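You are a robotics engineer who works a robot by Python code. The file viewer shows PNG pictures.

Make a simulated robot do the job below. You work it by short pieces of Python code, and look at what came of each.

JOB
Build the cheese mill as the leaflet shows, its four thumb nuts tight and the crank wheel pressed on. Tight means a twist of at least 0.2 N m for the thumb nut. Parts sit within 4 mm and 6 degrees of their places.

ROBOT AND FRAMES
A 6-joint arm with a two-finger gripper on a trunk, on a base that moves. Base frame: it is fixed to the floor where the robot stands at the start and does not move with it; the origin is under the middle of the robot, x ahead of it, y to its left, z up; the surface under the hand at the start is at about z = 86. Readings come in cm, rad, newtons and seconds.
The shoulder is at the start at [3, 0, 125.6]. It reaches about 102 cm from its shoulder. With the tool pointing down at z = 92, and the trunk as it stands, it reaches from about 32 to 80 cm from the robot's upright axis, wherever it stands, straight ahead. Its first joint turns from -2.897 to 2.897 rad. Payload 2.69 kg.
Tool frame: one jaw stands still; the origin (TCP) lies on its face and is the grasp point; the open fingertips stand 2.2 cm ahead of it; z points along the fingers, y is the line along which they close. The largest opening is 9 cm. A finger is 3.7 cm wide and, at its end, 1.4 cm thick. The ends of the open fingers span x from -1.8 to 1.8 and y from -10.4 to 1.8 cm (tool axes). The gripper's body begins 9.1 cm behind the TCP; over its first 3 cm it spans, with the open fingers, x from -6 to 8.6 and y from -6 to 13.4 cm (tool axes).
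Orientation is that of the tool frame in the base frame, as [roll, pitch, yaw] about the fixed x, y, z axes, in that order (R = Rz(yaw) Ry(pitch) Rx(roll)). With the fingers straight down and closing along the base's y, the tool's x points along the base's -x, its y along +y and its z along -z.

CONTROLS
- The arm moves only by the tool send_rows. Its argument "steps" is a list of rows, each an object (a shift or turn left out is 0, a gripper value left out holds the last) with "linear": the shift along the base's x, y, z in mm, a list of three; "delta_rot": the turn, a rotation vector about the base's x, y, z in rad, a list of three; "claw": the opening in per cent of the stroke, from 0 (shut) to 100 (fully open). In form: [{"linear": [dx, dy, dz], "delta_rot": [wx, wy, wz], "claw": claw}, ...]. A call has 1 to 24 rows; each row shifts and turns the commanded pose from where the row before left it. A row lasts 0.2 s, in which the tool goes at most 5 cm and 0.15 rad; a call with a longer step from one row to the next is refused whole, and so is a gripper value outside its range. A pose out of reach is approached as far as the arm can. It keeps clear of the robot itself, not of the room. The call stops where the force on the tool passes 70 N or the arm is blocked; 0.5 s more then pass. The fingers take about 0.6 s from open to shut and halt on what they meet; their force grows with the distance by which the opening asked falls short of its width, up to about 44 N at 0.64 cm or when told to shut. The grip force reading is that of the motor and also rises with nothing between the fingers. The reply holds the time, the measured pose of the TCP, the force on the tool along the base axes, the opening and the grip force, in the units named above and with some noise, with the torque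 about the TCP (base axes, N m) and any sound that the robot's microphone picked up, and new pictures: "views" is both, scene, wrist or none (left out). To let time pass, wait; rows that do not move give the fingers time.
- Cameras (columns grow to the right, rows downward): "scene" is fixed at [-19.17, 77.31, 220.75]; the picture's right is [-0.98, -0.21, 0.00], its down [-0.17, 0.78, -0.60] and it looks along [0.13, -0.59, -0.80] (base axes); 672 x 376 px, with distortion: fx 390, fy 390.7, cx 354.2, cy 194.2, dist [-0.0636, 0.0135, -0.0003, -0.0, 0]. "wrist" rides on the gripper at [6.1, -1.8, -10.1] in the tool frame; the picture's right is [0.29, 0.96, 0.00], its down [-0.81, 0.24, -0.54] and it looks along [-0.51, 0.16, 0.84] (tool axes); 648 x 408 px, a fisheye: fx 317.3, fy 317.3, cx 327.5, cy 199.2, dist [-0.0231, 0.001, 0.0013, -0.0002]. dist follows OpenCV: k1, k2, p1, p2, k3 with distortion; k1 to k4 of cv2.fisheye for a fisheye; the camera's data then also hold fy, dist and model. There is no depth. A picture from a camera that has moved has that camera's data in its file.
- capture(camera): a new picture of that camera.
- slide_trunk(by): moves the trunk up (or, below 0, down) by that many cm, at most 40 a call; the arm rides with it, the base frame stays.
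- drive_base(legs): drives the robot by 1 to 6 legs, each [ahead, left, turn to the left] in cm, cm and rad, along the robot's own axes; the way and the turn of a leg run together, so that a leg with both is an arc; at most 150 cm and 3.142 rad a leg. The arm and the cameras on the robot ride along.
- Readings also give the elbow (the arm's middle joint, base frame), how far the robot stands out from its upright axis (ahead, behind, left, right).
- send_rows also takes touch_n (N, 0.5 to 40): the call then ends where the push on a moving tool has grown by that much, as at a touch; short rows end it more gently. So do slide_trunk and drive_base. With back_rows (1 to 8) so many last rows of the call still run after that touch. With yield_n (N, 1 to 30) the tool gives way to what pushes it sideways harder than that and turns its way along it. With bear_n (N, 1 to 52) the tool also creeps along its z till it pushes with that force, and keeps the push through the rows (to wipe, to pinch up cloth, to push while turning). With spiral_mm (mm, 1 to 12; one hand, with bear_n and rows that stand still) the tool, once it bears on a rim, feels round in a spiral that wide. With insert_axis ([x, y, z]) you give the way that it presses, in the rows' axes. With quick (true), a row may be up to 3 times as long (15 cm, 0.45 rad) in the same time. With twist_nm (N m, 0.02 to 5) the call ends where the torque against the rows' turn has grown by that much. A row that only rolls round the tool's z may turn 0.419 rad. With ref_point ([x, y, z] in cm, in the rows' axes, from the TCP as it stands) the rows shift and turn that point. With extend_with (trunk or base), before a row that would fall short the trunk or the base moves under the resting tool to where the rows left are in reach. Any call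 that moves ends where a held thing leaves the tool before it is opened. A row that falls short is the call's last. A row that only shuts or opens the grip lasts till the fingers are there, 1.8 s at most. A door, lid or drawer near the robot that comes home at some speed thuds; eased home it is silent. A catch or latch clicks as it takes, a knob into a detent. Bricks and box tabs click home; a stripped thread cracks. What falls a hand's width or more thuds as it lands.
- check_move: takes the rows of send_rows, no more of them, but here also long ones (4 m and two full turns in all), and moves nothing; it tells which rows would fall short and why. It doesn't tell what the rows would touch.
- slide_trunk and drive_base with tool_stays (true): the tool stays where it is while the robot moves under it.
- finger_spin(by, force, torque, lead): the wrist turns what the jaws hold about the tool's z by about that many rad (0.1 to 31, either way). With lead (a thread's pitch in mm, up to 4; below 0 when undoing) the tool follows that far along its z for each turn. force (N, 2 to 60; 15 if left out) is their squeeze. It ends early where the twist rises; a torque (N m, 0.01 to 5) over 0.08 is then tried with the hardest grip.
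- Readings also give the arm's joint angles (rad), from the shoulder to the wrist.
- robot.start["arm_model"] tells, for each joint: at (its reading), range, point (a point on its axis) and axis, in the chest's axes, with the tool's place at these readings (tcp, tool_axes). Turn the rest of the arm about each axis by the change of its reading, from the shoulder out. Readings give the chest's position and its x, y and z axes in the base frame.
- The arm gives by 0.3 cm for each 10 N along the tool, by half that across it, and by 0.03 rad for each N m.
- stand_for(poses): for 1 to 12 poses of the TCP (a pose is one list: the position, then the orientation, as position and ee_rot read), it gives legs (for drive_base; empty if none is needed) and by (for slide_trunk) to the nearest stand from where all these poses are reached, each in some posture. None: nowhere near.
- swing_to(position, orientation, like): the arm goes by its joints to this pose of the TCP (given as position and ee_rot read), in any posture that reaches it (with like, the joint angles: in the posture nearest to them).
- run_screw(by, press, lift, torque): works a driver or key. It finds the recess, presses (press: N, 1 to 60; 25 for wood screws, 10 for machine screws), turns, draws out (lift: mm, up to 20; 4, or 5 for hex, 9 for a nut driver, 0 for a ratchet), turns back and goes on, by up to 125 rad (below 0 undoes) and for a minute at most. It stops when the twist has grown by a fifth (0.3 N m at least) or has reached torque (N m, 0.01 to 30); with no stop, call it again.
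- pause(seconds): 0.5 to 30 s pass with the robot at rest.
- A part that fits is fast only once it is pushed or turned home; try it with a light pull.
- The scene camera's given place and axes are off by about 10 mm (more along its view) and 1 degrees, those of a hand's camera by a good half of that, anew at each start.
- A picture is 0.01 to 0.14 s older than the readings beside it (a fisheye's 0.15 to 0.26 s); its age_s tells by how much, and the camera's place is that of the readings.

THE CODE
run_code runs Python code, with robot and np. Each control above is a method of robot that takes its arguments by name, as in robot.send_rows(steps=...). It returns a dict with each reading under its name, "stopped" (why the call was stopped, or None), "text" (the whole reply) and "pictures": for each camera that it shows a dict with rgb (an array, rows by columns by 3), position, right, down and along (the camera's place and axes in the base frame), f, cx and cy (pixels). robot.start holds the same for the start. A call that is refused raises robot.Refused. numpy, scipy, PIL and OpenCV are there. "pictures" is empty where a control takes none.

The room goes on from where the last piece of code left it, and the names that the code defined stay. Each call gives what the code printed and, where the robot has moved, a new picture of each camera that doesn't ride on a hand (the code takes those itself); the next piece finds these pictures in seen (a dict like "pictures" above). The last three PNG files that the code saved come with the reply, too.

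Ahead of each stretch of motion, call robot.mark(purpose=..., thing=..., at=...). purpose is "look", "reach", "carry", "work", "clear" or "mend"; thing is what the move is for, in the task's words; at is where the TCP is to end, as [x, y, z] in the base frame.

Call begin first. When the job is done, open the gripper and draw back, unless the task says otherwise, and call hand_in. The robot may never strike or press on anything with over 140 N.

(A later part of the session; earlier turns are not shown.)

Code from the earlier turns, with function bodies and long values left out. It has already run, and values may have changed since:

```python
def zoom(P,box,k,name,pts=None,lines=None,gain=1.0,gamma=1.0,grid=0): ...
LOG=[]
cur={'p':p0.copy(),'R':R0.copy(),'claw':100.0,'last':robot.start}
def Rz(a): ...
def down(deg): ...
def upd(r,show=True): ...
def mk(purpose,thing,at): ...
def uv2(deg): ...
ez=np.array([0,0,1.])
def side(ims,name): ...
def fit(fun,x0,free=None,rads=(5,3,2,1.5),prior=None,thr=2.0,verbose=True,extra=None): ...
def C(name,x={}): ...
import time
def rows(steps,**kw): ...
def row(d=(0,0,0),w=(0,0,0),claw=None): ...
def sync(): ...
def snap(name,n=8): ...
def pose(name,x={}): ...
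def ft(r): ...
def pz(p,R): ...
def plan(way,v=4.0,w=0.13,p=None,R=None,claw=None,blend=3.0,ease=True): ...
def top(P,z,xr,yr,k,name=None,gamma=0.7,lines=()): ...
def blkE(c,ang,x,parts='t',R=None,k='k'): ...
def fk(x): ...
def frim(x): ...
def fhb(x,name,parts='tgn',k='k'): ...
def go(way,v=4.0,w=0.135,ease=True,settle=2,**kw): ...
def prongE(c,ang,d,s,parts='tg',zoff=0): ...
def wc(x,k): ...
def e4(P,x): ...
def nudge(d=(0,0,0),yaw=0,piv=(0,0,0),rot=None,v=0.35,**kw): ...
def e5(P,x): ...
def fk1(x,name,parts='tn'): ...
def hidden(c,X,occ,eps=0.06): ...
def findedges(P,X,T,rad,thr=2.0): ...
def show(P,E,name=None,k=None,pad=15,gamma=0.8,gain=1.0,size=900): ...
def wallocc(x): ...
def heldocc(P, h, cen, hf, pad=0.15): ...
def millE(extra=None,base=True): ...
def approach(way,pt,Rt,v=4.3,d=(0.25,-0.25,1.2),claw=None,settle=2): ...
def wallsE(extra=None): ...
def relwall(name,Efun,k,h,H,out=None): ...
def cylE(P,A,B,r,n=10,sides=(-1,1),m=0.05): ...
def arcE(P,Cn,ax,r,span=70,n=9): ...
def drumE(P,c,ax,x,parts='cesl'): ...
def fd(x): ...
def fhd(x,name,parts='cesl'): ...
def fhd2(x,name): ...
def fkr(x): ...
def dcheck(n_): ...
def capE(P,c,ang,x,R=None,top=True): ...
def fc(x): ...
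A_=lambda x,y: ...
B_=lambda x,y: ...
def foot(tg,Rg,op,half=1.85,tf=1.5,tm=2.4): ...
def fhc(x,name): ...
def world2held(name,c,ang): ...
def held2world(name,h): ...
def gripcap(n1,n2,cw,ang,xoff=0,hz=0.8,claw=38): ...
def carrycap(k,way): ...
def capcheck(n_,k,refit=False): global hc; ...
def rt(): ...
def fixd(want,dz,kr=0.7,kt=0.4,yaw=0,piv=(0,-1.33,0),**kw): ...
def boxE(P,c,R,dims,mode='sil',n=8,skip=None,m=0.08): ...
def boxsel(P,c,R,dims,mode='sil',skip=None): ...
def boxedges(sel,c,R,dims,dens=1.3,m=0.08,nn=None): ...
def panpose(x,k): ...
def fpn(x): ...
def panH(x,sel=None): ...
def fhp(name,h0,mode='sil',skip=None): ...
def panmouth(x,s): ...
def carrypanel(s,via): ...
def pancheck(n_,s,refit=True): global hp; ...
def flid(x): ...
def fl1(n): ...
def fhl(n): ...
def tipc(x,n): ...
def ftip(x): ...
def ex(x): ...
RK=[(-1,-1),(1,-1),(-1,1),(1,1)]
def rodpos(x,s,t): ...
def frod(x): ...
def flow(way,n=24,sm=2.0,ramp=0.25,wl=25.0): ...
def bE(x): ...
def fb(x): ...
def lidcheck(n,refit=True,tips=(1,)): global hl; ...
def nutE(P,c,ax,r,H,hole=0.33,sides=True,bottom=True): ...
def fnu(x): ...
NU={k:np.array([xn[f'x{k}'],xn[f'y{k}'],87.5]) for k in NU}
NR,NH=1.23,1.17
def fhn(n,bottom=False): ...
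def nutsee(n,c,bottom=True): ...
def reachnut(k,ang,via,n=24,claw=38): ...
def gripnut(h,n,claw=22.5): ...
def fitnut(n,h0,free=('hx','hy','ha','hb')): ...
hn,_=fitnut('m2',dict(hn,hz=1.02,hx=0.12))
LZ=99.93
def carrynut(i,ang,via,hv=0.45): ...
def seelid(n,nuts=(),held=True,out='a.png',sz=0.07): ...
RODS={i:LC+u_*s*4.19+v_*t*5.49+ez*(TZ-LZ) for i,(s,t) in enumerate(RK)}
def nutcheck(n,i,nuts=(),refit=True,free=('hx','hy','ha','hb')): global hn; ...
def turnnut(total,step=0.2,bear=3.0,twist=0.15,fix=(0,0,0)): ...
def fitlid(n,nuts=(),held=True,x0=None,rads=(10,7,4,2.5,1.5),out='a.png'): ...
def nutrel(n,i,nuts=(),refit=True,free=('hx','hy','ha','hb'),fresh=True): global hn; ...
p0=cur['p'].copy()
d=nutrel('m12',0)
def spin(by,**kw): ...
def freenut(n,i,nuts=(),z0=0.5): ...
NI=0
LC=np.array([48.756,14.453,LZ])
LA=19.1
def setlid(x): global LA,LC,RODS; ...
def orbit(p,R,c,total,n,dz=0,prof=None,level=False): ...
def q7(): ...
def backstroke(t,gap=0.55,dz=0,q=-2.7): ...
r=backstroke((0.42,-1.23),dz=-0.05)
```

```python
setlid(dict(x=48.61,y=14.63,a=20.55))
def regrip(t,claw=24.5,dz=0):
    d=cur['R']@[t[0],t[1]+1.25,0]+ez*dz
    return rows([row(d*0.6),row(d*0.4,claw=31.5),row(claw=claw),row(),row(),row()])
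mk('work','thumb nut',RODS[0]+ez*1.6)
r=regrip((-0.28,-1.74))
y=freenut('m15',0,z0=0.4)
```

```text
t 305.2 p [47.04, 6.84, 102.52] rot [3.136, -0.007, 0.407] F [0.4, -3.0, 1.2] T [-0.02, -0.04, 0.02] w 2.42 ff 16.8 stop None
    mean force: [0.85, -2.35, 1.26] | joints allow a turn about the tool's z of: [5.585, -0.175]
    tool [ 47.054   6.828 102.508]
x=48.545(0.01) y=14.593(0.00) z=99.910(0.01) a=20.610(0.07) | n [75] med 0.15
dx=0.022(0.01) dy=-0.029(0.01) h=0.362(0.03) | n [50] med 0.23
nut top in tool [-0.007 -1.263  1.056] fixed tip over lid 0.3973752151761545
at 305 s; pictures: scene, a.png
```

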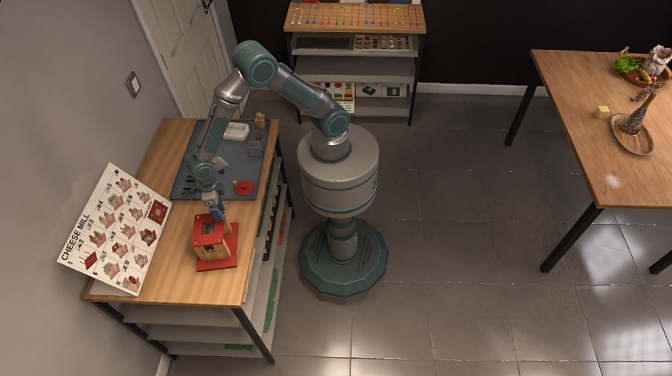

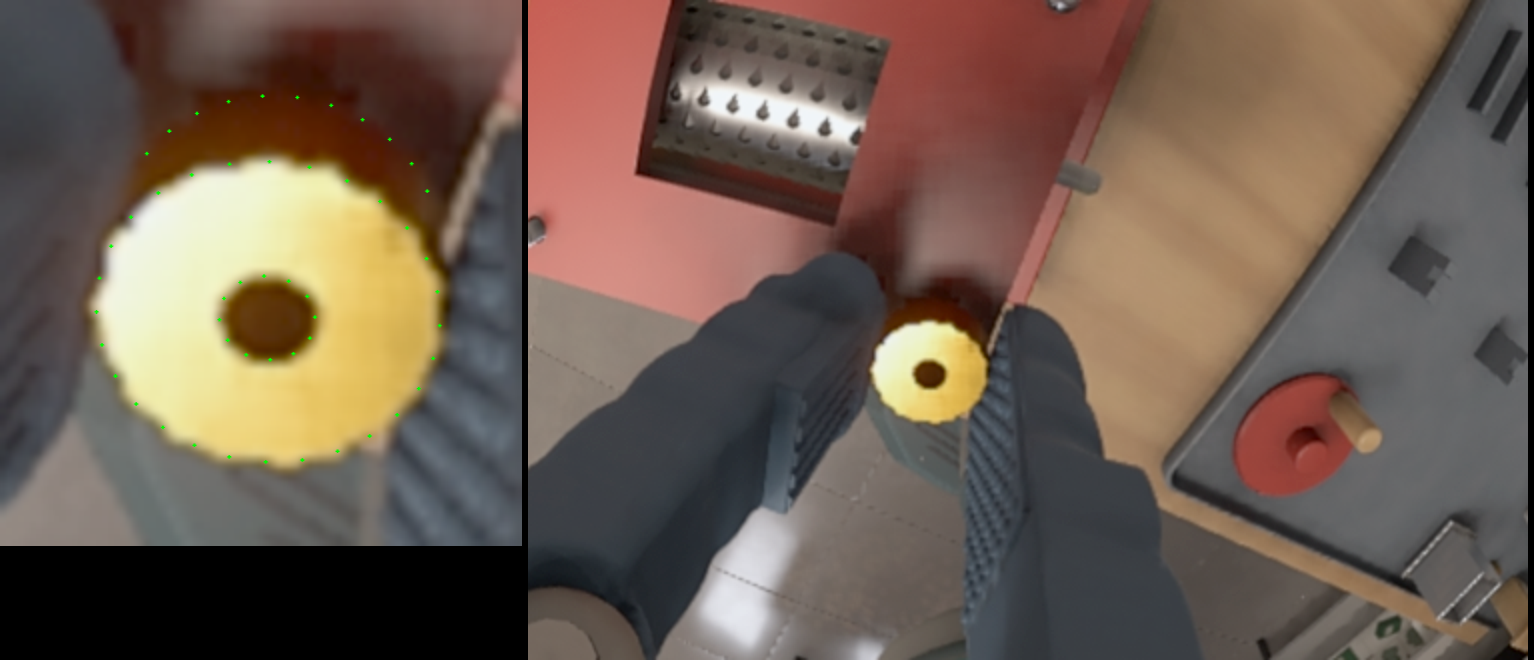

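```python
import re
def meanF(r):
    m=re.search(r'mean force: \[(.*?)\]',r['text']); return np.array(eval('['+m.group(1)+']')) if m else np.array(r['force'])
def fwdstroke(t=(0,-1.24),pitch=0.1,push=0.0,q=2.75,twist=0.15,step=0.3,F=None):
    p,R=cur['p'],cur['R']; F=meanF(cur['last']) if F is None else F; d=np.array([F[0]/35,F[1]/35,-push])
    c=p+R@[t[0],t[1],1.5]; tot=q-q7(); n=min(int(np.ceil(tot/step))+1,20)
    st,_,_=orbit(p,R,c,tot,n,dz=-pitch*tot/2/np.pi,prof=[0.5]+[1]*(n-2)+[0.5])
    r=rows([row(d)]+st+[row(),row(),row()],quick=True,twist_nm=twist); print('    q7',q7())
    F=meanF(r); c=cur['R']@[t[0],t[1],1.5]; print('    twist about nut',round((np.array(r['ft_torque'])-np.cross(c/100,F))[2],3)); return r
r=fwdstroke(push=0.04)
y=freenut('m16',0,z0=0.3)
```

```text
t 311.7 p [47.77, 7.64, 102.46] rot [3.136, -0.005, 1.255] F [4.4, -2.4, 0.3] T [-0.03, -0.21, 0.0] w 2.42 ff 16.2 stop None
    mean force: [4.96, -2.29, -0.14] | joints allow a turn about the tool's z of: [0.175, -5.76]
    tool [ 47.781   7.617 102.449]
    q7 2.744
    twist about nut -0.007
x=48.586(0.00) y=14.629(0.01) z=99.899(0.01) a=20.794(0.09) | n [60] med 0.17
dx=0.009(0.01) dy=0.002(0.02) h=0.392(0.03) | n [43] med 0.31
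nut top in tool [ 0.004 -1.234  0.98 ] fixed tip over lid 0.35052984693443534
at 312 s; pictures: scene, a.png
```

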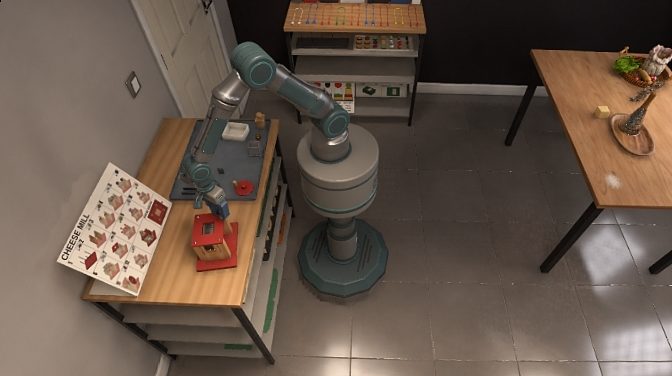

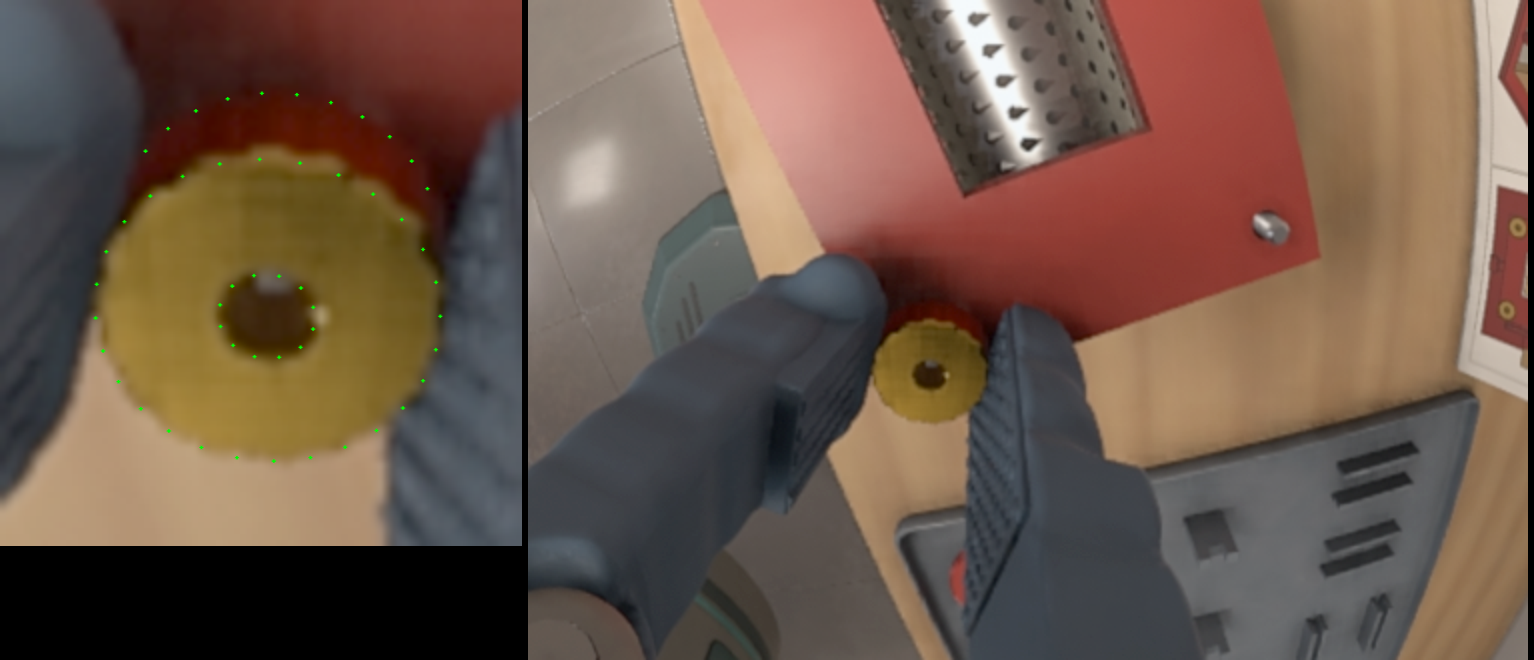

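```python
def freenut(n,i,nuts=(),z0=0.5,pic=True):
    P=snap(n); x=fitlid(n,tuple(nuts)+(i,),held=False,rads=(6,4,2.5,1.5),out=None); u,v=uv2(x['a'])
    b=np.array([x['x'],x['y'],x['z']])+u*RK[i][0]*4.19+v*RK[i][1]*5.49; Q=C(n); Q['occ']=None
    def fn(y): return [(Q,nutE(Q,b+[y['dx'],y['dy'],y['h']+NH],ez,1.24,NH,0.345))]
    y=fit(fn,dict(dx=0,dy=0,h=z0),rads=(6,4,2.5,1.5),prior={'dx':(0,0.02),'dy':(0,0.02)})
    p,R=pose(n); y['t']=R.T@(b+[y['dx'],y['dy'],y['h']+NH]-p); y['tip']=p[2]-2.2-x['z']; y['lid']=x
    print('  nut top in tool',y['t'],'fixed tip over lid',round(y['tip'],2),'nut gap',round(y['h'],2))
    if pic: side([show(*fn(y)[0],size=600,gamma=0.6),zoom(P,(100,0,600,330),2,None,gamma=0.7)],'a.png')
    return y
def cycle(n,i,nuts,y,tip=0.25,pitch=0.125,claw=25,**kw):
    F=meanF(cur['last']); t=y['t'][:2]+(cur['R'].T@F)[:2]/35
    backstroke(t,dz=0.0 if y['tip']>0.2 else 0.2-y['tip']); y1=freenut(n+'a',i,nuts,y['h'],pic=False)
    assert abs(y1['t'][0])<0.5 and -2.2<y1['t'][1]<-1.35
    regrip(y1['t'],claw=claw,dz=tip-y1['tip']); r=fwdstroke(pitch=pitch,**kw)
    return r,y1,freenut(n+'b',i,nuts,max(y1['h']-0.1,0))
y['t']=np.array([0,-1.24,1]); y['tip']=0.35
r,y1,y=cycle('m17',0,(),y,tip=0.27)
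```

```text
t 315.8 p [47.54, 6.26, 102.4] rot [-3.136, -0.001, 0.422] F [-0.9, 0.5, 0.0] T [-0.01, -0.01, -0.02] w 3.53 ff 0.1 stop None
    mean force: [-0.06, 0.23, -0.12] | joints allow a turn about the tool's z of: [5.76, -0.175]
    tool [ 47.497   6.226 102.413]
x=48.553(0.01) y=14.579(0.00) z=99.955(0.01) a=20.430(0.07) | n [76] med 0.14
dx=-0.004(0.01) dy=-0.030(0.01) h=0.271(0.03) | n [50] med 0.26
  nut top in tool [-0.173 -1.953  1.027] fixed tip over lid 0.26 nut gap 0.27
t 317.4 p [47.13, 6.71, 102.39] rot [-3.14, -0.002, 0.419] F [2.2, 1.1, 0.9] T [-0.14, -0.11, -0.05] w 2.48 ff 16.8 stop None
    mean force: [1.96, -0.1, 0.94] | joints allow a turn about the tool's z of: [5.76, -0.175]
    tool [ 47.132   6.793 102.39 ]
t 322.3 p [47.89, 7.67, 102.4] rot [-3.139, -0.007, 1.224] F [4.9, 6.3, 1.6] T [0.11, -0.17, -0.09] w 2.44 ff 15.4 stop None
    mean force: [3.71, 6.0, 1.75] | joints allow a turn about the tool's z of: [0.175, -5.76]
    tool [ 47.841   7.721 102.307]
    q7 2.751
    twist about nut -0.004
x=48.592(0.00) y=14.635(0.01) z=99.899(0.01) a=20.786(0.08) | n [60] med 0.17
dx=0.008(0.01) dy=-0.001(0.02) h=0.306(0.03) | n [46] med 0.25
  nut top in tool [-0.142 -1.234  0.935] fixed tip over lid 0.21 nut gap 0.31
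at 322 s; pictures: scene, a.png
```

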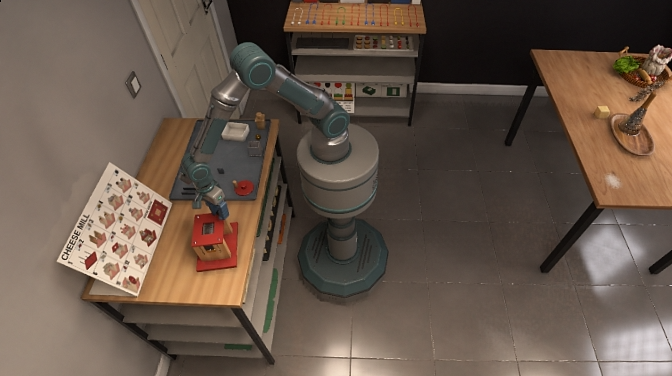

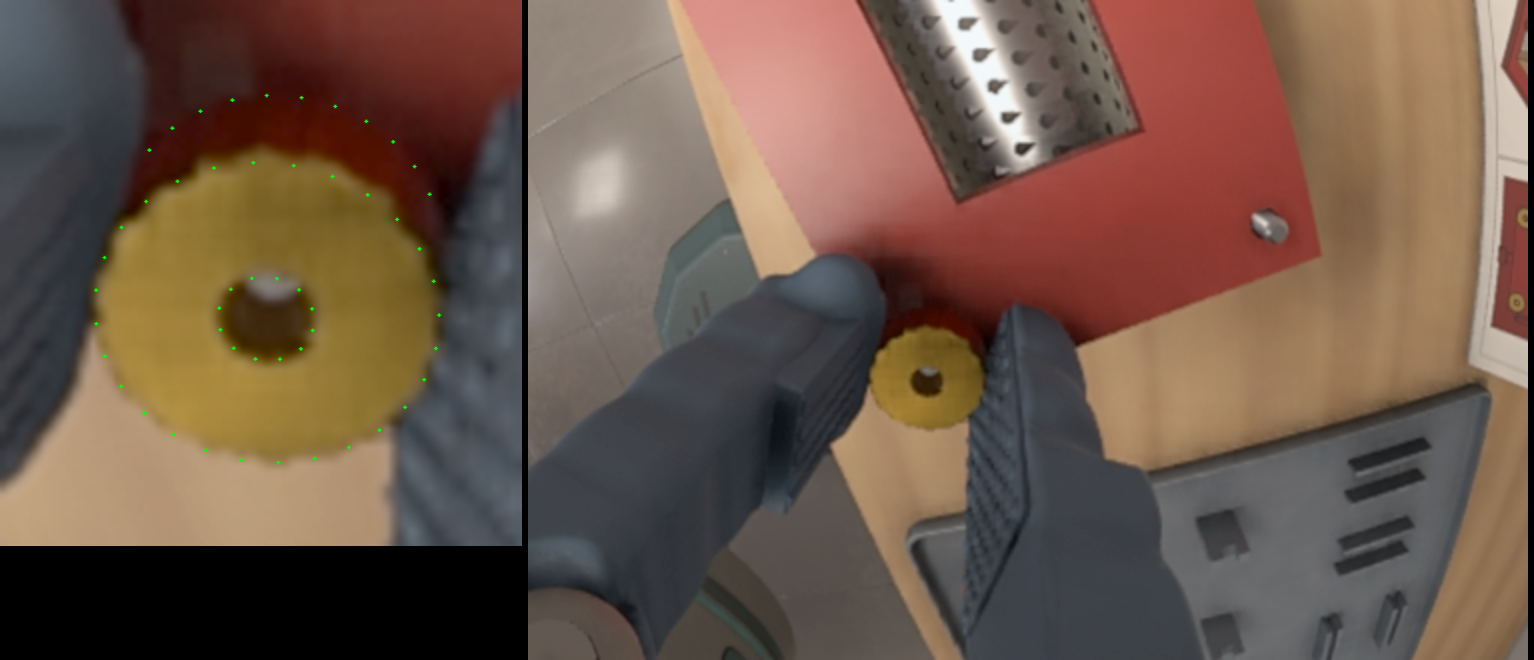

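```python
def cycle(n,i,nuts,y,tip=0.2,pitch=0.1,claw=25,**kw):
    F=meanF(cur['last']); t=y['t'][:2]+(cur['R'].T@F)[:2]/35
    backstroke(t,dz=0.0 if y['tip']>0.2 else 0.2-y['tip']); y1=freenut(n+'a',i,nuts,y['h'],pic=False)
    assert abs(y1['t'][0])<0.5 and -2.25<y1['t'][1]<-1.3
    regrip(y1['t'],claw=claw,dz=tip-y1['tip']); y2=freenut(n+'c',i,nuts,y1['h'],pic=False)
    r=fwdstroke(t=(y2['t'][0],-1.24),pitch=pitch,push=np.clip(y2['tip']-tip,-0.05,0.08),**kw)
    return r,y1,freenut(n+'b',i,nuts,max(y1['h']-0.05,0))
for k in range(3):
    r,y1,y=cycle(f'm{18+k}',0,(),y,tip=0.19)
    if r['stopped']: break
```

```text
t 326.4 p [47.32, 6.24, 102.21] rot [-3.141, 0.014, 0.404] F [0.0, -0.1, -0.3] T [0.04, 0.0, -0.02] w 3.52 ff 0.0 stop None
    mean force: [0.17, -0.15, 0.04] | joints allow a turn about the tool's z of: [5.585, -0.175]
    tool [ 47.289   6.303 102.192]
x=48.468(0.01) y=14.504(0.00) z=99.985(0.01) a=20.697(0.08) | n [75] med 0.15
dx=0.001(0.01) dy=0.014(0.01) h=0.161(0.03) | n [48] med 0.29
  nut top in tool [-0.097 -1.782  0.88 ] fixed tip over lid 0.01 nut gap 0.16
t 328.3 p [46.99, 6.82, 102.43] rot [3.14, 0.007, 0.402] F [-1.7, 1.8, 0.2] T [-0.18, -0.05, -0.02] w 2.46 ff 16.9 stop None
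    mean force: [-0.89, 0.33, -0.14] | joints allow a turn about the tool's z of: [5.585, -0.175]
    tool [ 46.975   6.834 102.413]
x=48.459(0.01) y=14.606(0.00) z=99.994(0.01) a=20.857(0.08) | n [74] med 0.14
dx=0.021(0.01) dy=0.008(0.01) h=0.160(0.03) | n [48] med 0.27
  nut top in tool [ 0.041 -1.245  1.086] fixed tip over lid 0.22 nut gap 0.16
t 334.4 p [47.9, 7.69, 102.41] rot [-3.141, 0.003, 1.227] F [5.4, 4.5, 0.5] T [0.09, -0.11, -0.06] w 2.45 ff 14.6 stop None
    mean force: [4.24, 4.67, 0.18] | joints allow a turn about the tool's z of: [0.175, -5.76]
    tool [ 47.891   7.722 102.346]
    q7 2.758
    twist about nut 0.013
x=48.607(0.00) y=14.566(0.01) z=99.919(0.01) a=20.926(0.08) | n [60] med 0.18
dx=0.019(0.01) dy=0.012(0.02) h=0.151(0.03) | n [43] med 0.3
  nut top in tool [-0.191 -1.223  1.108] fixed tip over lid 0.23 nut gap 0.15
t 338.5 p [47.37, 6.46, 102.26] rot [-3.141, 0.006, 0.408] F [-0.9, 0.2, -0.2] T [0.01, -0.05, 0.0] w 3.51 ff 0.0 stop None
    mean force: [0.19, 0.23, -0.22] | joints allow a turn about the tool's z of: [5.585, -0.175]
    tool [ 47.409   6.382 102.229]
x=48.610(0.01) y=14.578(0.00) z=99.863(0.01) a=20.697(0.07) | n [76] med 0.14
dx=0.001(0.01) dy=0.010(0.01) h=0.082(0.03) | n [50] med 0.26
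  nut top in tool [-0.075 -1.767  1.116] fixed tip over lid 0.17 nut gap 0.08
t 340.1 p [46.95, 6.71, 102.52] rot [3.137, 0.008, 0.407] F [2.9, 0.8, 0.6] T [-0.04, -0.02, 0.01] w 2.49 ff 16.5 stop None
    mean force: [2.05, 0.09, 1.14] | joints allow a turn about the tool's z of: [5.585, -0.175]
    tool [ 46.971   6.76  102.446]
x=48.438(0.01) y=14.508(0.00) z=99.980(0.01) a=20.847(0.07) | n [76] med 0.13
dx=0.019(0.01) dy=0.003(0.01) h=0.074(0.03) | n [49] med 0.3
  nut top in tool [ 0.02  -1.232  1.215] fixed tip over lid 0.27 nut gap 0.07
t 345.8 p [47.84, 7.6, 102.6] rot [-3.14, -0.001, 1.238] F [2.8, 6.6, 2.3] T [0.11, 0.05, -0.11] w 2.43 ff 12.2 stop None
    mean force: [3.05, 5.84, 1.93] | joints allow a turn about the tool's z of: [0.175, -5.76]
    tool [ 47.865   7.602 102.463]
    q7 2.745
    twist about nut -0.029
x=48.575(0.00) y=14.489(0.01) z=99.919(0.01) a=21.095(0.08) | n [61] med 0.16
dx=0.007(0.01) dy=0.008(0.02) h=0.043(0.03) | n [41] med 0.29
  nut top in tool [-0.148 -1.235  1.331] fixed tip over lid 0.34 nut gap 0.04
t 349.9 p [47.22, 6.24, 102.37] rot [-3.141, 0.009, 0.411] F [-0.2, -0.1, 0.1] T [-0.03, 0.0, -0.02] w 3.61 ff 0.0 stop None
    mean force: [-0.07, -0.12, -0.29] | joints allow a turn about the tool's z of: [5.585, -0.175]
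    tool [ 47.256   6.231 102.342]
x=48.491(0.01) y=14.601(0.00) z=99.899(0.01) a=20.607(0.08) | n [75] med 0.15
dx=0.013(0.01) dy=-0.010(0.01) h=-0.069(0.03) | n [50] med 0.26
  nut top in tool [ 0.028 -1.898  1.342] fixed tip over lid 0.24 nut gap -0.07
t 351.5 p [47.02, 6.76, 102.26] rot [3.135, 0.014, 0.405] F [1.0, -1.9, 0.4] T [-0.19, -0.09, -0.04] w 2.52 ff 15.9 stop None
    mean force: [-0.02, -2.17, 0.38] | joints allow a turn about the tool's z of: [5.585, -0.175]
    tool [ 47.043   6.806 102.256]
x=48.450(0.01) y=14.614(0.00) z=99.973(0.01) a=20.637(0.08) | n [77] med 0.17
dx=0.058(0.01) dy=-0.061(0.01) h=-0.006(0.03) | n [50] med 0.3
  nut top in tool [-0.017 -1.255  1.11 ] fixed tip over lid 0.08 nut gap -0.01
t 352.6 p [47.01, 6.81, 102.26] rot [3.138, 0.006, 0.274] F [1.4, 1.1, 0.1] T [-0.06, 0.02, 0.0] w 2.45 ff 11.5 stop stopped in row 4: the torque grew by the amount asked; the commanded pose is now the measured one
    joints allow a turn about the tool's z of: [5.585, -0.349] | stopped in row 4: the torque grew by the amount asked; the commanded pose is now the measured one
    tool [ 46.969   6.866 102.253]
    q7 -2.567
    twist about nut 0.02
x=48.776(0.01) y=14.600(0.01) z=100.009(0.02) a=20.251(0.15) | n [21] med 0.15
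dx=-0.063(0.02) dy=0.054(0.01) h=0.142(0.03) | n [49] med 0.38
  nut top in tool [ 0.05  -1.225  0.925] fixed tip over lid 0.04 nut gap 0.14
at 353 s; pictures: scene, a.png
```

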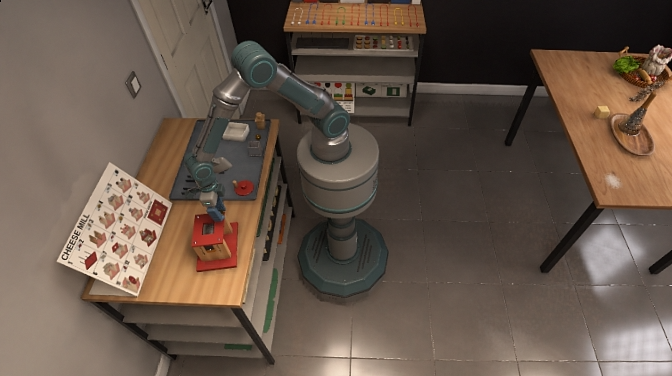

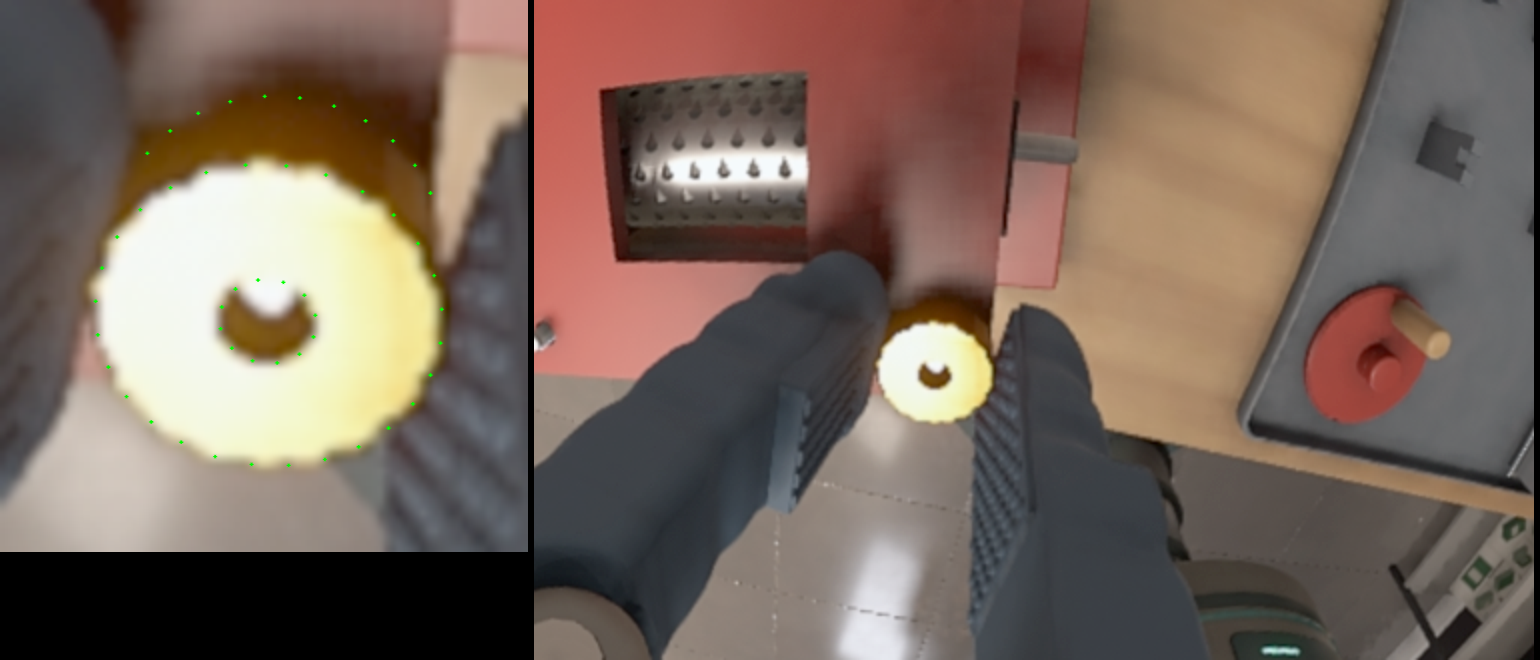

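```python
def tighten(t,twist=0.33,step=0.06,n=16,first=True):
    p,R=cur['p'],cur['R']; c=p+R@[t[0],t[1],1.5]; q0=q7()
    st,_,_=orbit(p,R,c,step*n,n)
    r=rows(([row(claw=0)] if first else [])+st+[row(),row(),row()],twist_nm=twist)
    F=meanF(r); c=cur['R']@[t[0],t[1],1.5]; print('    turned',round(q7()-q0,3),'twist about nut',round((np.array(r['ft_torque'])-np.cross(c/100,F))[2],3)); return r
r=tighten((0.0,-1.23))
y=freenut('m22',0,(),0.0)
```

```text
t 357.0 p [45.72, 6.97, 102.27] rot [3.141, 0.007, -0.686] F [0.4, 5.1, 0.9] T [0.0, 0.01, 0.05] w 2.42 ff 40.9 stop None
    mean force: [-0.04, 4.72, 0.45] | joints allow a turn about the tool's z of: [4.538, -1.396]
    tool [ 45.803   7.039 102.247]
    turned 0.965 twist about nut 0.013
x=48.426(0.00) y=14.667(0.01) z=99.928(0.01) a=20.615(0.06) | n [78] med 0.15
dx=0.012(0.01) dy=-0.009(0.01) h=-0.121(0.03) | n [49] med 0.25
  nut top in tool [-0.128 -1.189  1.27 ] fixed tip over lid 0.12 nut gap -0.12
at 357 s; pictures: scene, a.png
```

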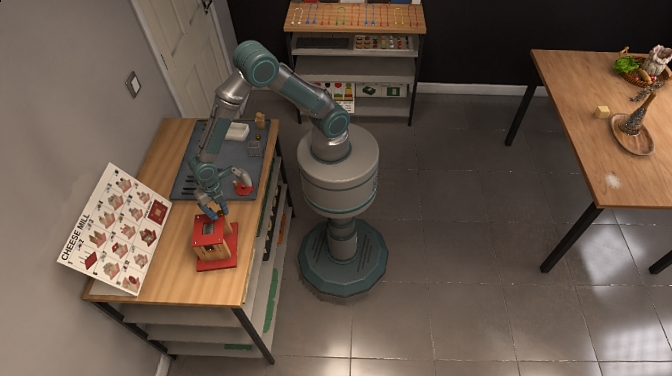

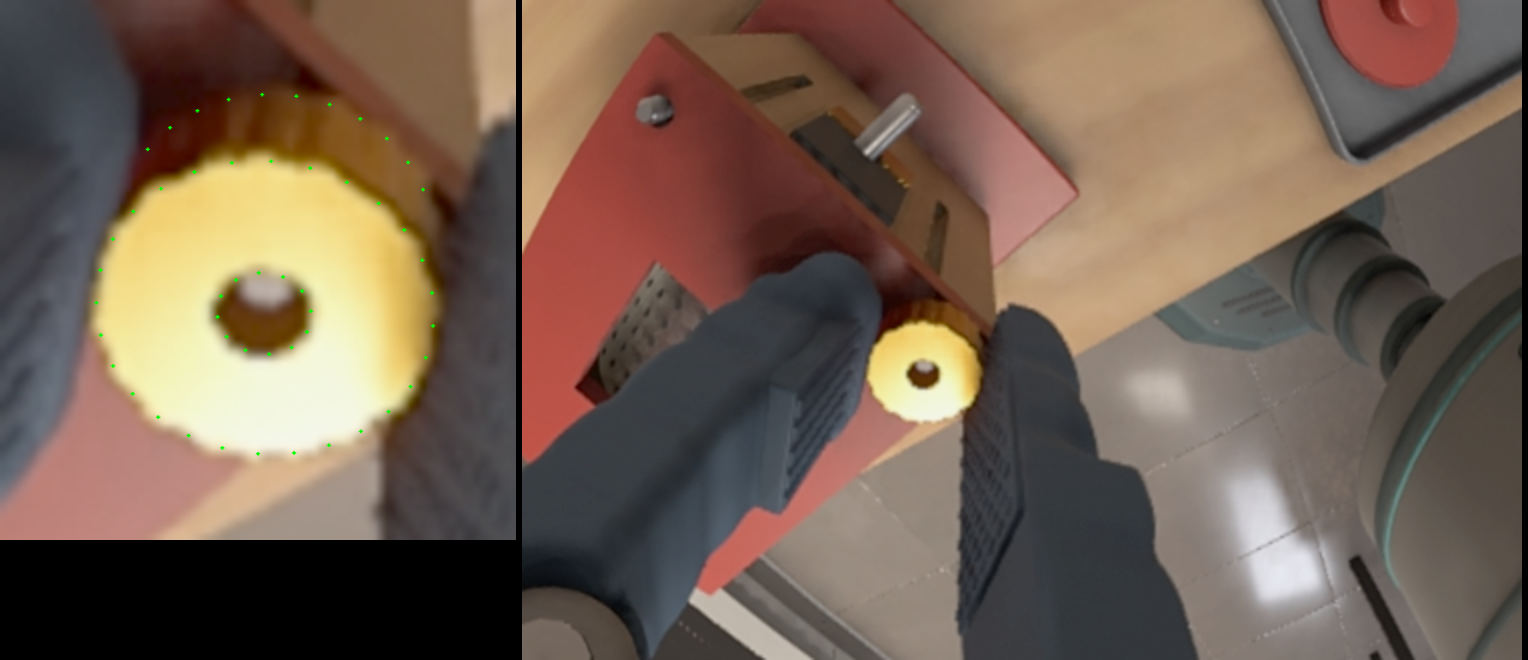

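```python
def tighten(t,twist=0.33,step=0.14,n=21,first=True,dzr=0.1,q=2.78):
    p,R=cur['p'],cur['R']; c=p+R@[t[0],t[1],1.5]; q0=q7(); F=meanF(cur['last'])
    n=min(n,int((q-q0)/step)); st,_,_=orbit(p,R,c,step*n,n,dz=-dzr*step*n/2/np.pi)
    d=np.array([F[0],F[1],0])/40; st[0]=dict(st[0],linear=[float(a+b*10) for a,b in zip(st[0]['linear'],d)])
    r=rows(([row(claw=0)] if first else [])+st+[row(),row()],twist_nm=twist)
    F=meanF(r); c=cur['R']@[t[0],t[1],1.5]; print('    turned',round(q7()-q0,3),'q7',q7(),'twist about nut',round((np.array(r['ft_torque'])-np.cross(c/100,F))[2],3)); return r
r=tighten((-0.08,-1.21),first=False,n=22)
y=freenut('m23',0,(),0.0)
```

```text
t 363.5 p [47.43, 8.87, 102.12] rot [-3.141, 0.009, 2.517] F [7.1, -3.2, 1.8] T [-0.04, -0.05, 0.26] w 2.42 ff 40.4 stop None
    mean force: [6.52, -2.13, 1.1] | joints allow a turn about the tool's z of: [1.396, -4.538]
    tool [ 47.444   8.923 102.196]
    turned 3.112 q7 1.51 twist about nut 0.179
x=48.694(0.00) y=14.582(0.01) z=99.838(0.01) a=20.472(0.06) | n [92] med 0.12
dx=0.009(0.01) dy=-0.014(0.01) h=0.151(0.03) | n [46] med 0.27
  nut top in tool [ 0.051 -1.219  1.036] fixed tip over lid 0.16 nut gap 0.15
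at 364 s; pictures: scene, a.png
```

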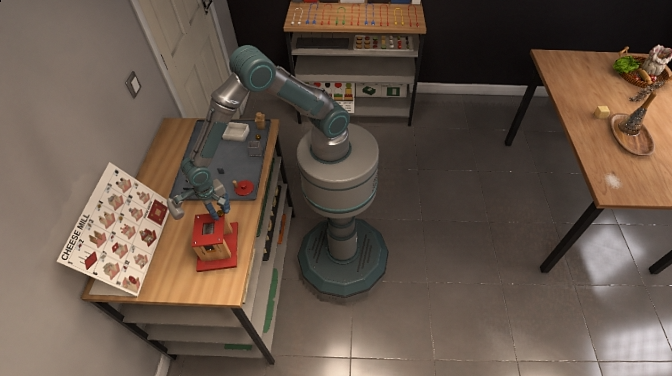

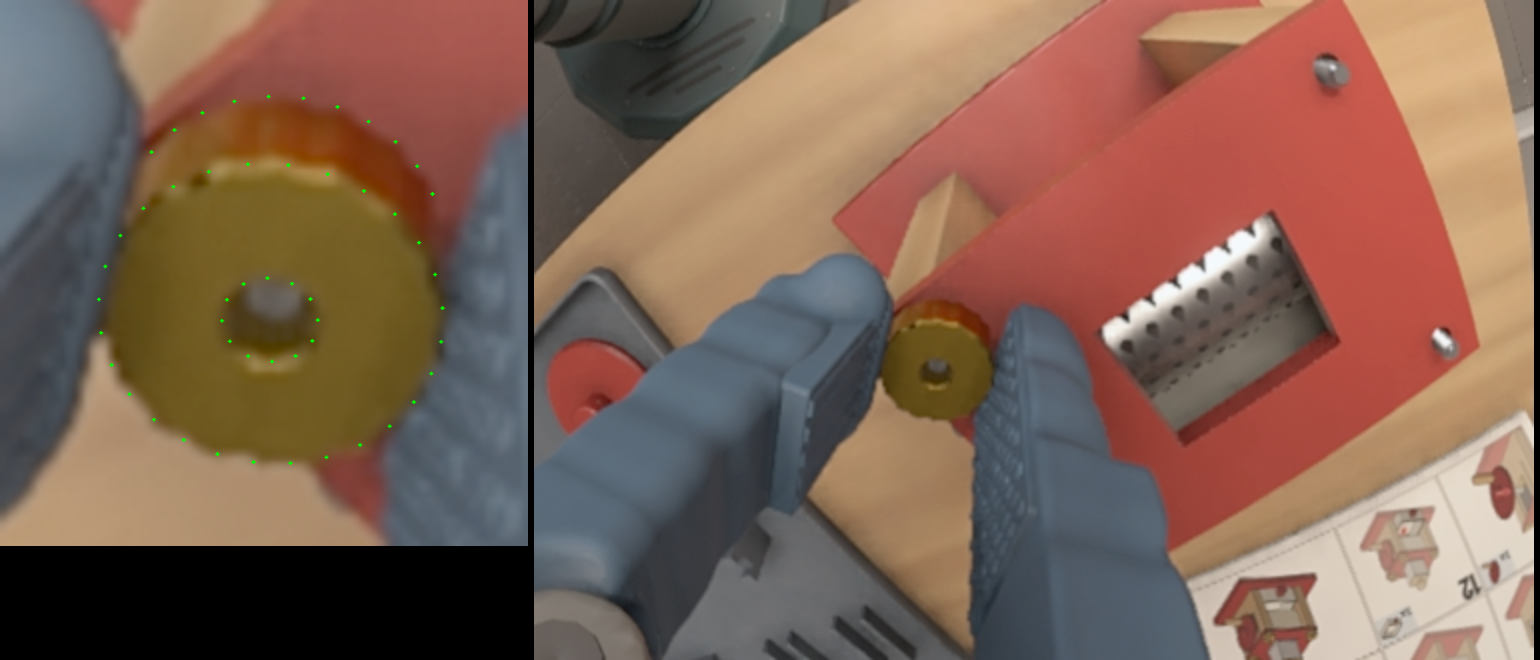

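```python
r=tighten((0.0,-1.22),first=False,twist=0.3,step=0.04,n=6)
print([ (l['time'],l['ft_torque']) for l in LOG[-1:]])
```

```text
t 365.2 p [47.57, 8.84, 102.29] rot [-3.138, 0.004, 2.288] F [-1.9, -2.3, 2.1] T [-0.01, 0.07, 0.25] w 2.42 ff 40.3 stop None
    mean force: [-1.28, -1.76, 2.05] | joints allow a turn about the tool's z of: [1.222, -4.712]
    tool [ 47.583   8.846 102.301]
    turned 0.213 q7 1.723 twist about nut 0.244
[(365.2, [-0.01, 0.07, 0.25])]
at 365 s; pictures: scene
```

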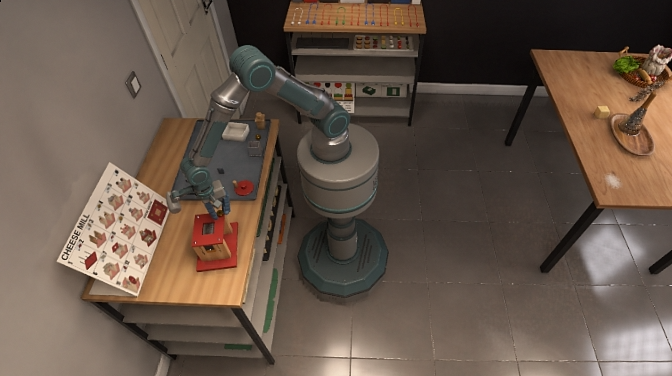

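```python
r=tighten((0.0,-1.22),first=False,twist=0.25,step=0.055,n=6)
Ts=[robot.capture(camera='wrist') for _ in range(1)]; print(Ts[0].keys())
```

```text
t 367.7 p [47.71, 8.41, 102.35] rot [-3.142, 0.0, 1.952] F [-2.6, -1.5, 4.0] T [0.06, 0.02, 0.35] w 2.42 ff 41.0 stop None
    mean force: [-1.22, -0.81, 4.31] | joints allow a turn about the tool's z of: [0.873, -5.061]
    tool [ 47.756   8.41  102.355]
    turned 0.319 q7 2.042 twist about nut 0.346
dict_keys(['stopped', 'text', 'taken', 'pictures'])
at 368 s; pictures: scene
```

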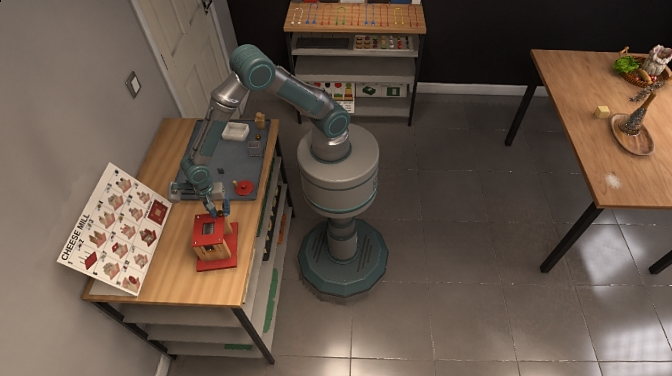

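```python
def foot2(c,ang,gap=0.3,op=3.4):
    u,v=uv2(ang); f=lambda a,b:c+u*a+v*(b+NR+gap)
    return [np.array([f(-1.85,0),f(1.85,0),f(1.85,1.6),f(-1.85,1.6),f(-1.85,0)]),np.array([f(-1.3,-op),f(1.3,-op),f(2.3,-op-1),f(1.3,-op-2.1),f(-1.3,-op-2.1),f(-2.3,-op-1),f(-1.3,-op)])]
L=foot2(NU[2],-78)+foot2(NU[3],-78)
side([top(C('c1'),87.6,(68,90),(-54,-34),40,None,lines=L),top(C('w0'),87.6,(68,90),(-54,-34),40,None,lines=L)],'a.png')
side([top(C('w0'),87.6,(46,76),(-60,-30),30,None,lines=foot2(NU[4],-78)),top(C('w0'),90.3,(46,76),(-60,-30),30,None,lines=foot2(NU[4],-78)+foot2(NU[2],-78))],'b.png')
```

```text
at 368 s; pictures: a.png, b.png
```

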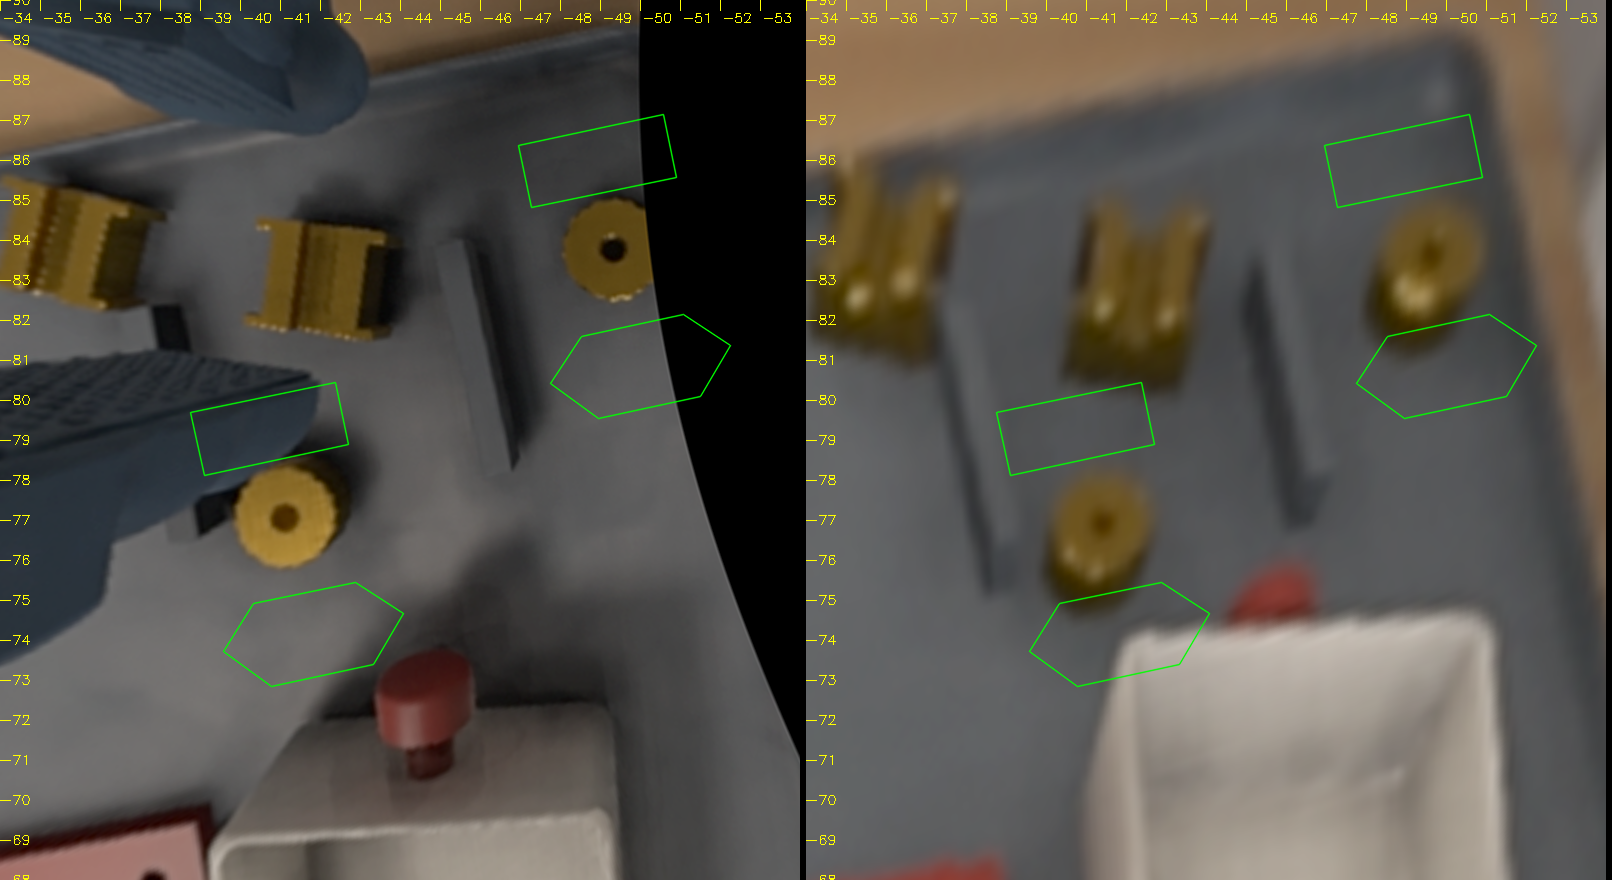

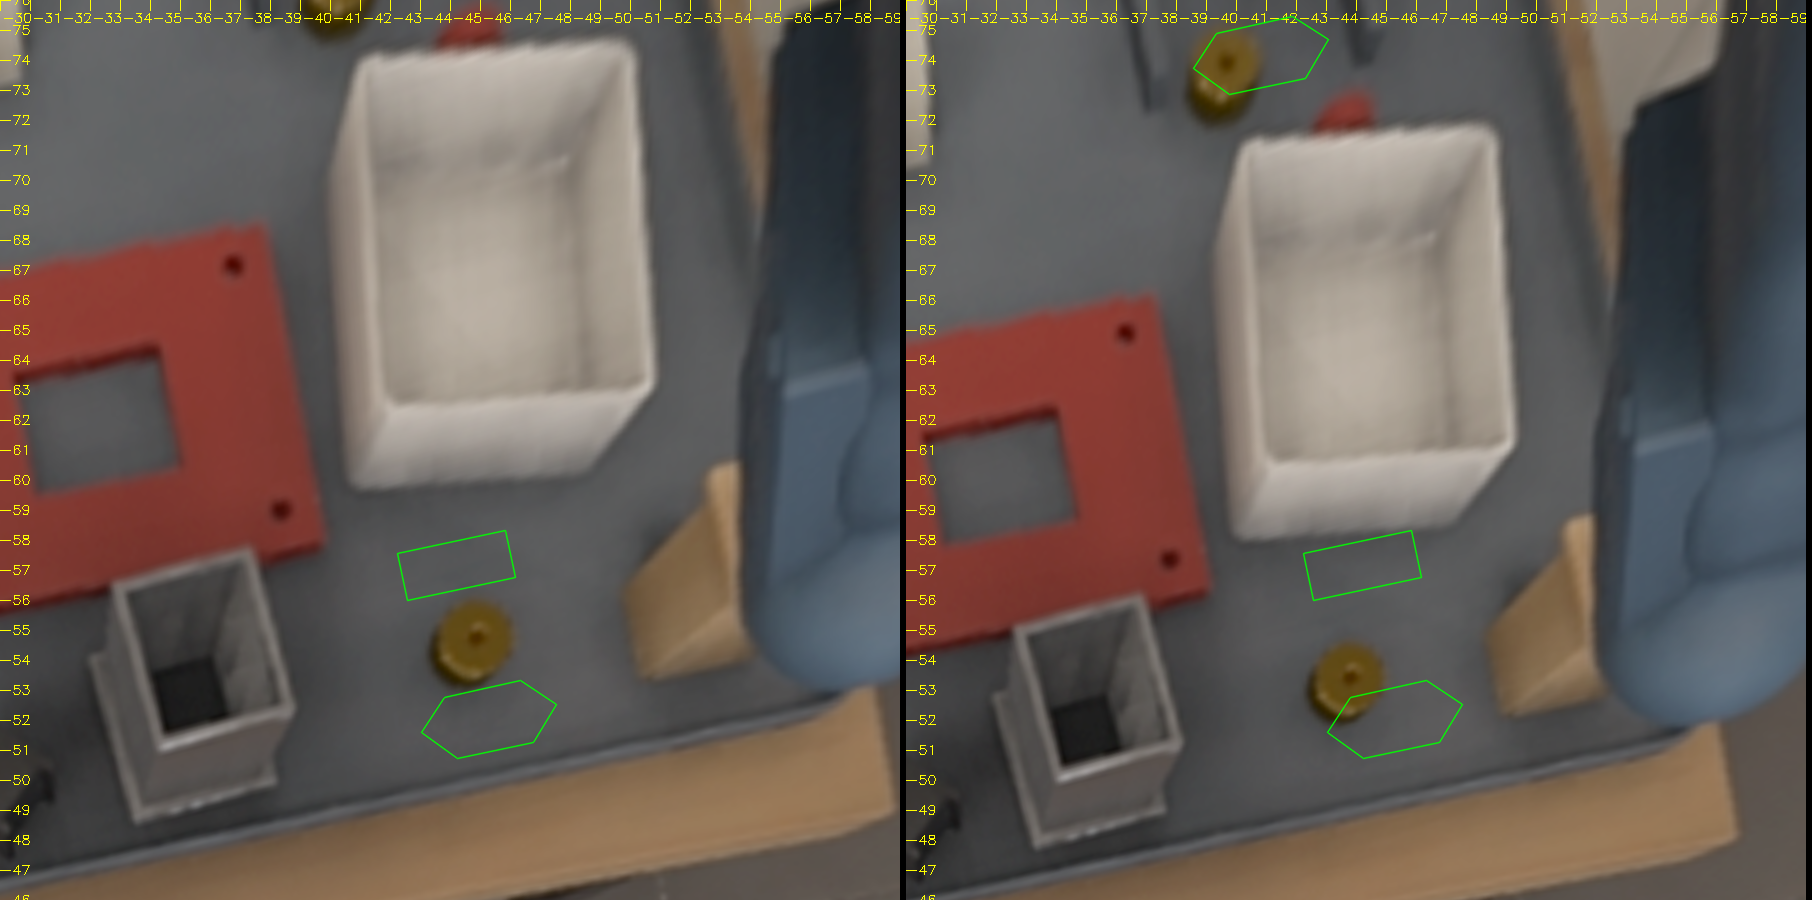

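```python
def release(F=None):
    R=cur['R']; mk('clear','thumb nut',cur['p']+ez*3)
    return [row(R@[0,0.05,0],claw=36),row(R@[0,0.25,0]+ez*0.3,claw=38),row(ez*1.2)]
def reachnut(k,ang,via,claw=38,n=22):
    uc,vc=uv2(ang); tg=NU[k]+vc*(NR+0.3); tg[2]=86.33+2.2
    st,pp=flow(via+[(tg+ez*6.0,down(ang),claw),(tg+ez*2.6,down(ang),claw)],n,sm=1.5,ramp=(0.1,0.25),wl=18)
    qk=max(np.linalg.norm(r['delta_rot']) for r in st)>0.149 or max(np.linalg.norm(r['linear']) for r in st)>49
    print(robot.check_move(steps=st)['text'],qk)
    mk('reach','thumb nut',tg); return rows(st+[row(),row()],**({'quick':True} if qk else {}))
rows(release()); p=cur['p']
r=reachnut(2,86,[(p+[1,-3,2.0],down(-55),38),(NU[2]+[-6,11,12],down(70),38)])
h=nutsee('n1',NU[2])
```

```text
t 370.1 p [48.1, 8.52, 103.79] rot [3.14, 0.005, 1.941] F [0.0, -1.2, -0.3] T [-0.04, 0.02, -0.01] w 3.45 ff 0.1 stop None
    joints allow a turn about the tool's z of: [0.873, -5.061]
    tool [ 48.055   8.508 103.745]
flow max step 3.35 max turn 0.173
every row is in reach True
t 375.5 p [75.44, -40.99, 91.36] rot [3.14, -0.003, -1.643] F [-0.4, 0.4, 0.3] T [-0.02, 0.0, -0.01] w 3.45 ff 0.0 stop None
    mean force: [-0.11, 0.09, 0.08] | joints allow a turn about the tool's z of: [4.538, -1.222]
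    tool [ 75.536 -40.98   91.239]
hx=0.061(0.02) hy=-1.531(0.01) hz=3.659(0.04) | n [47] med 0.37
at 376 s; pictures: scene, a.png
```

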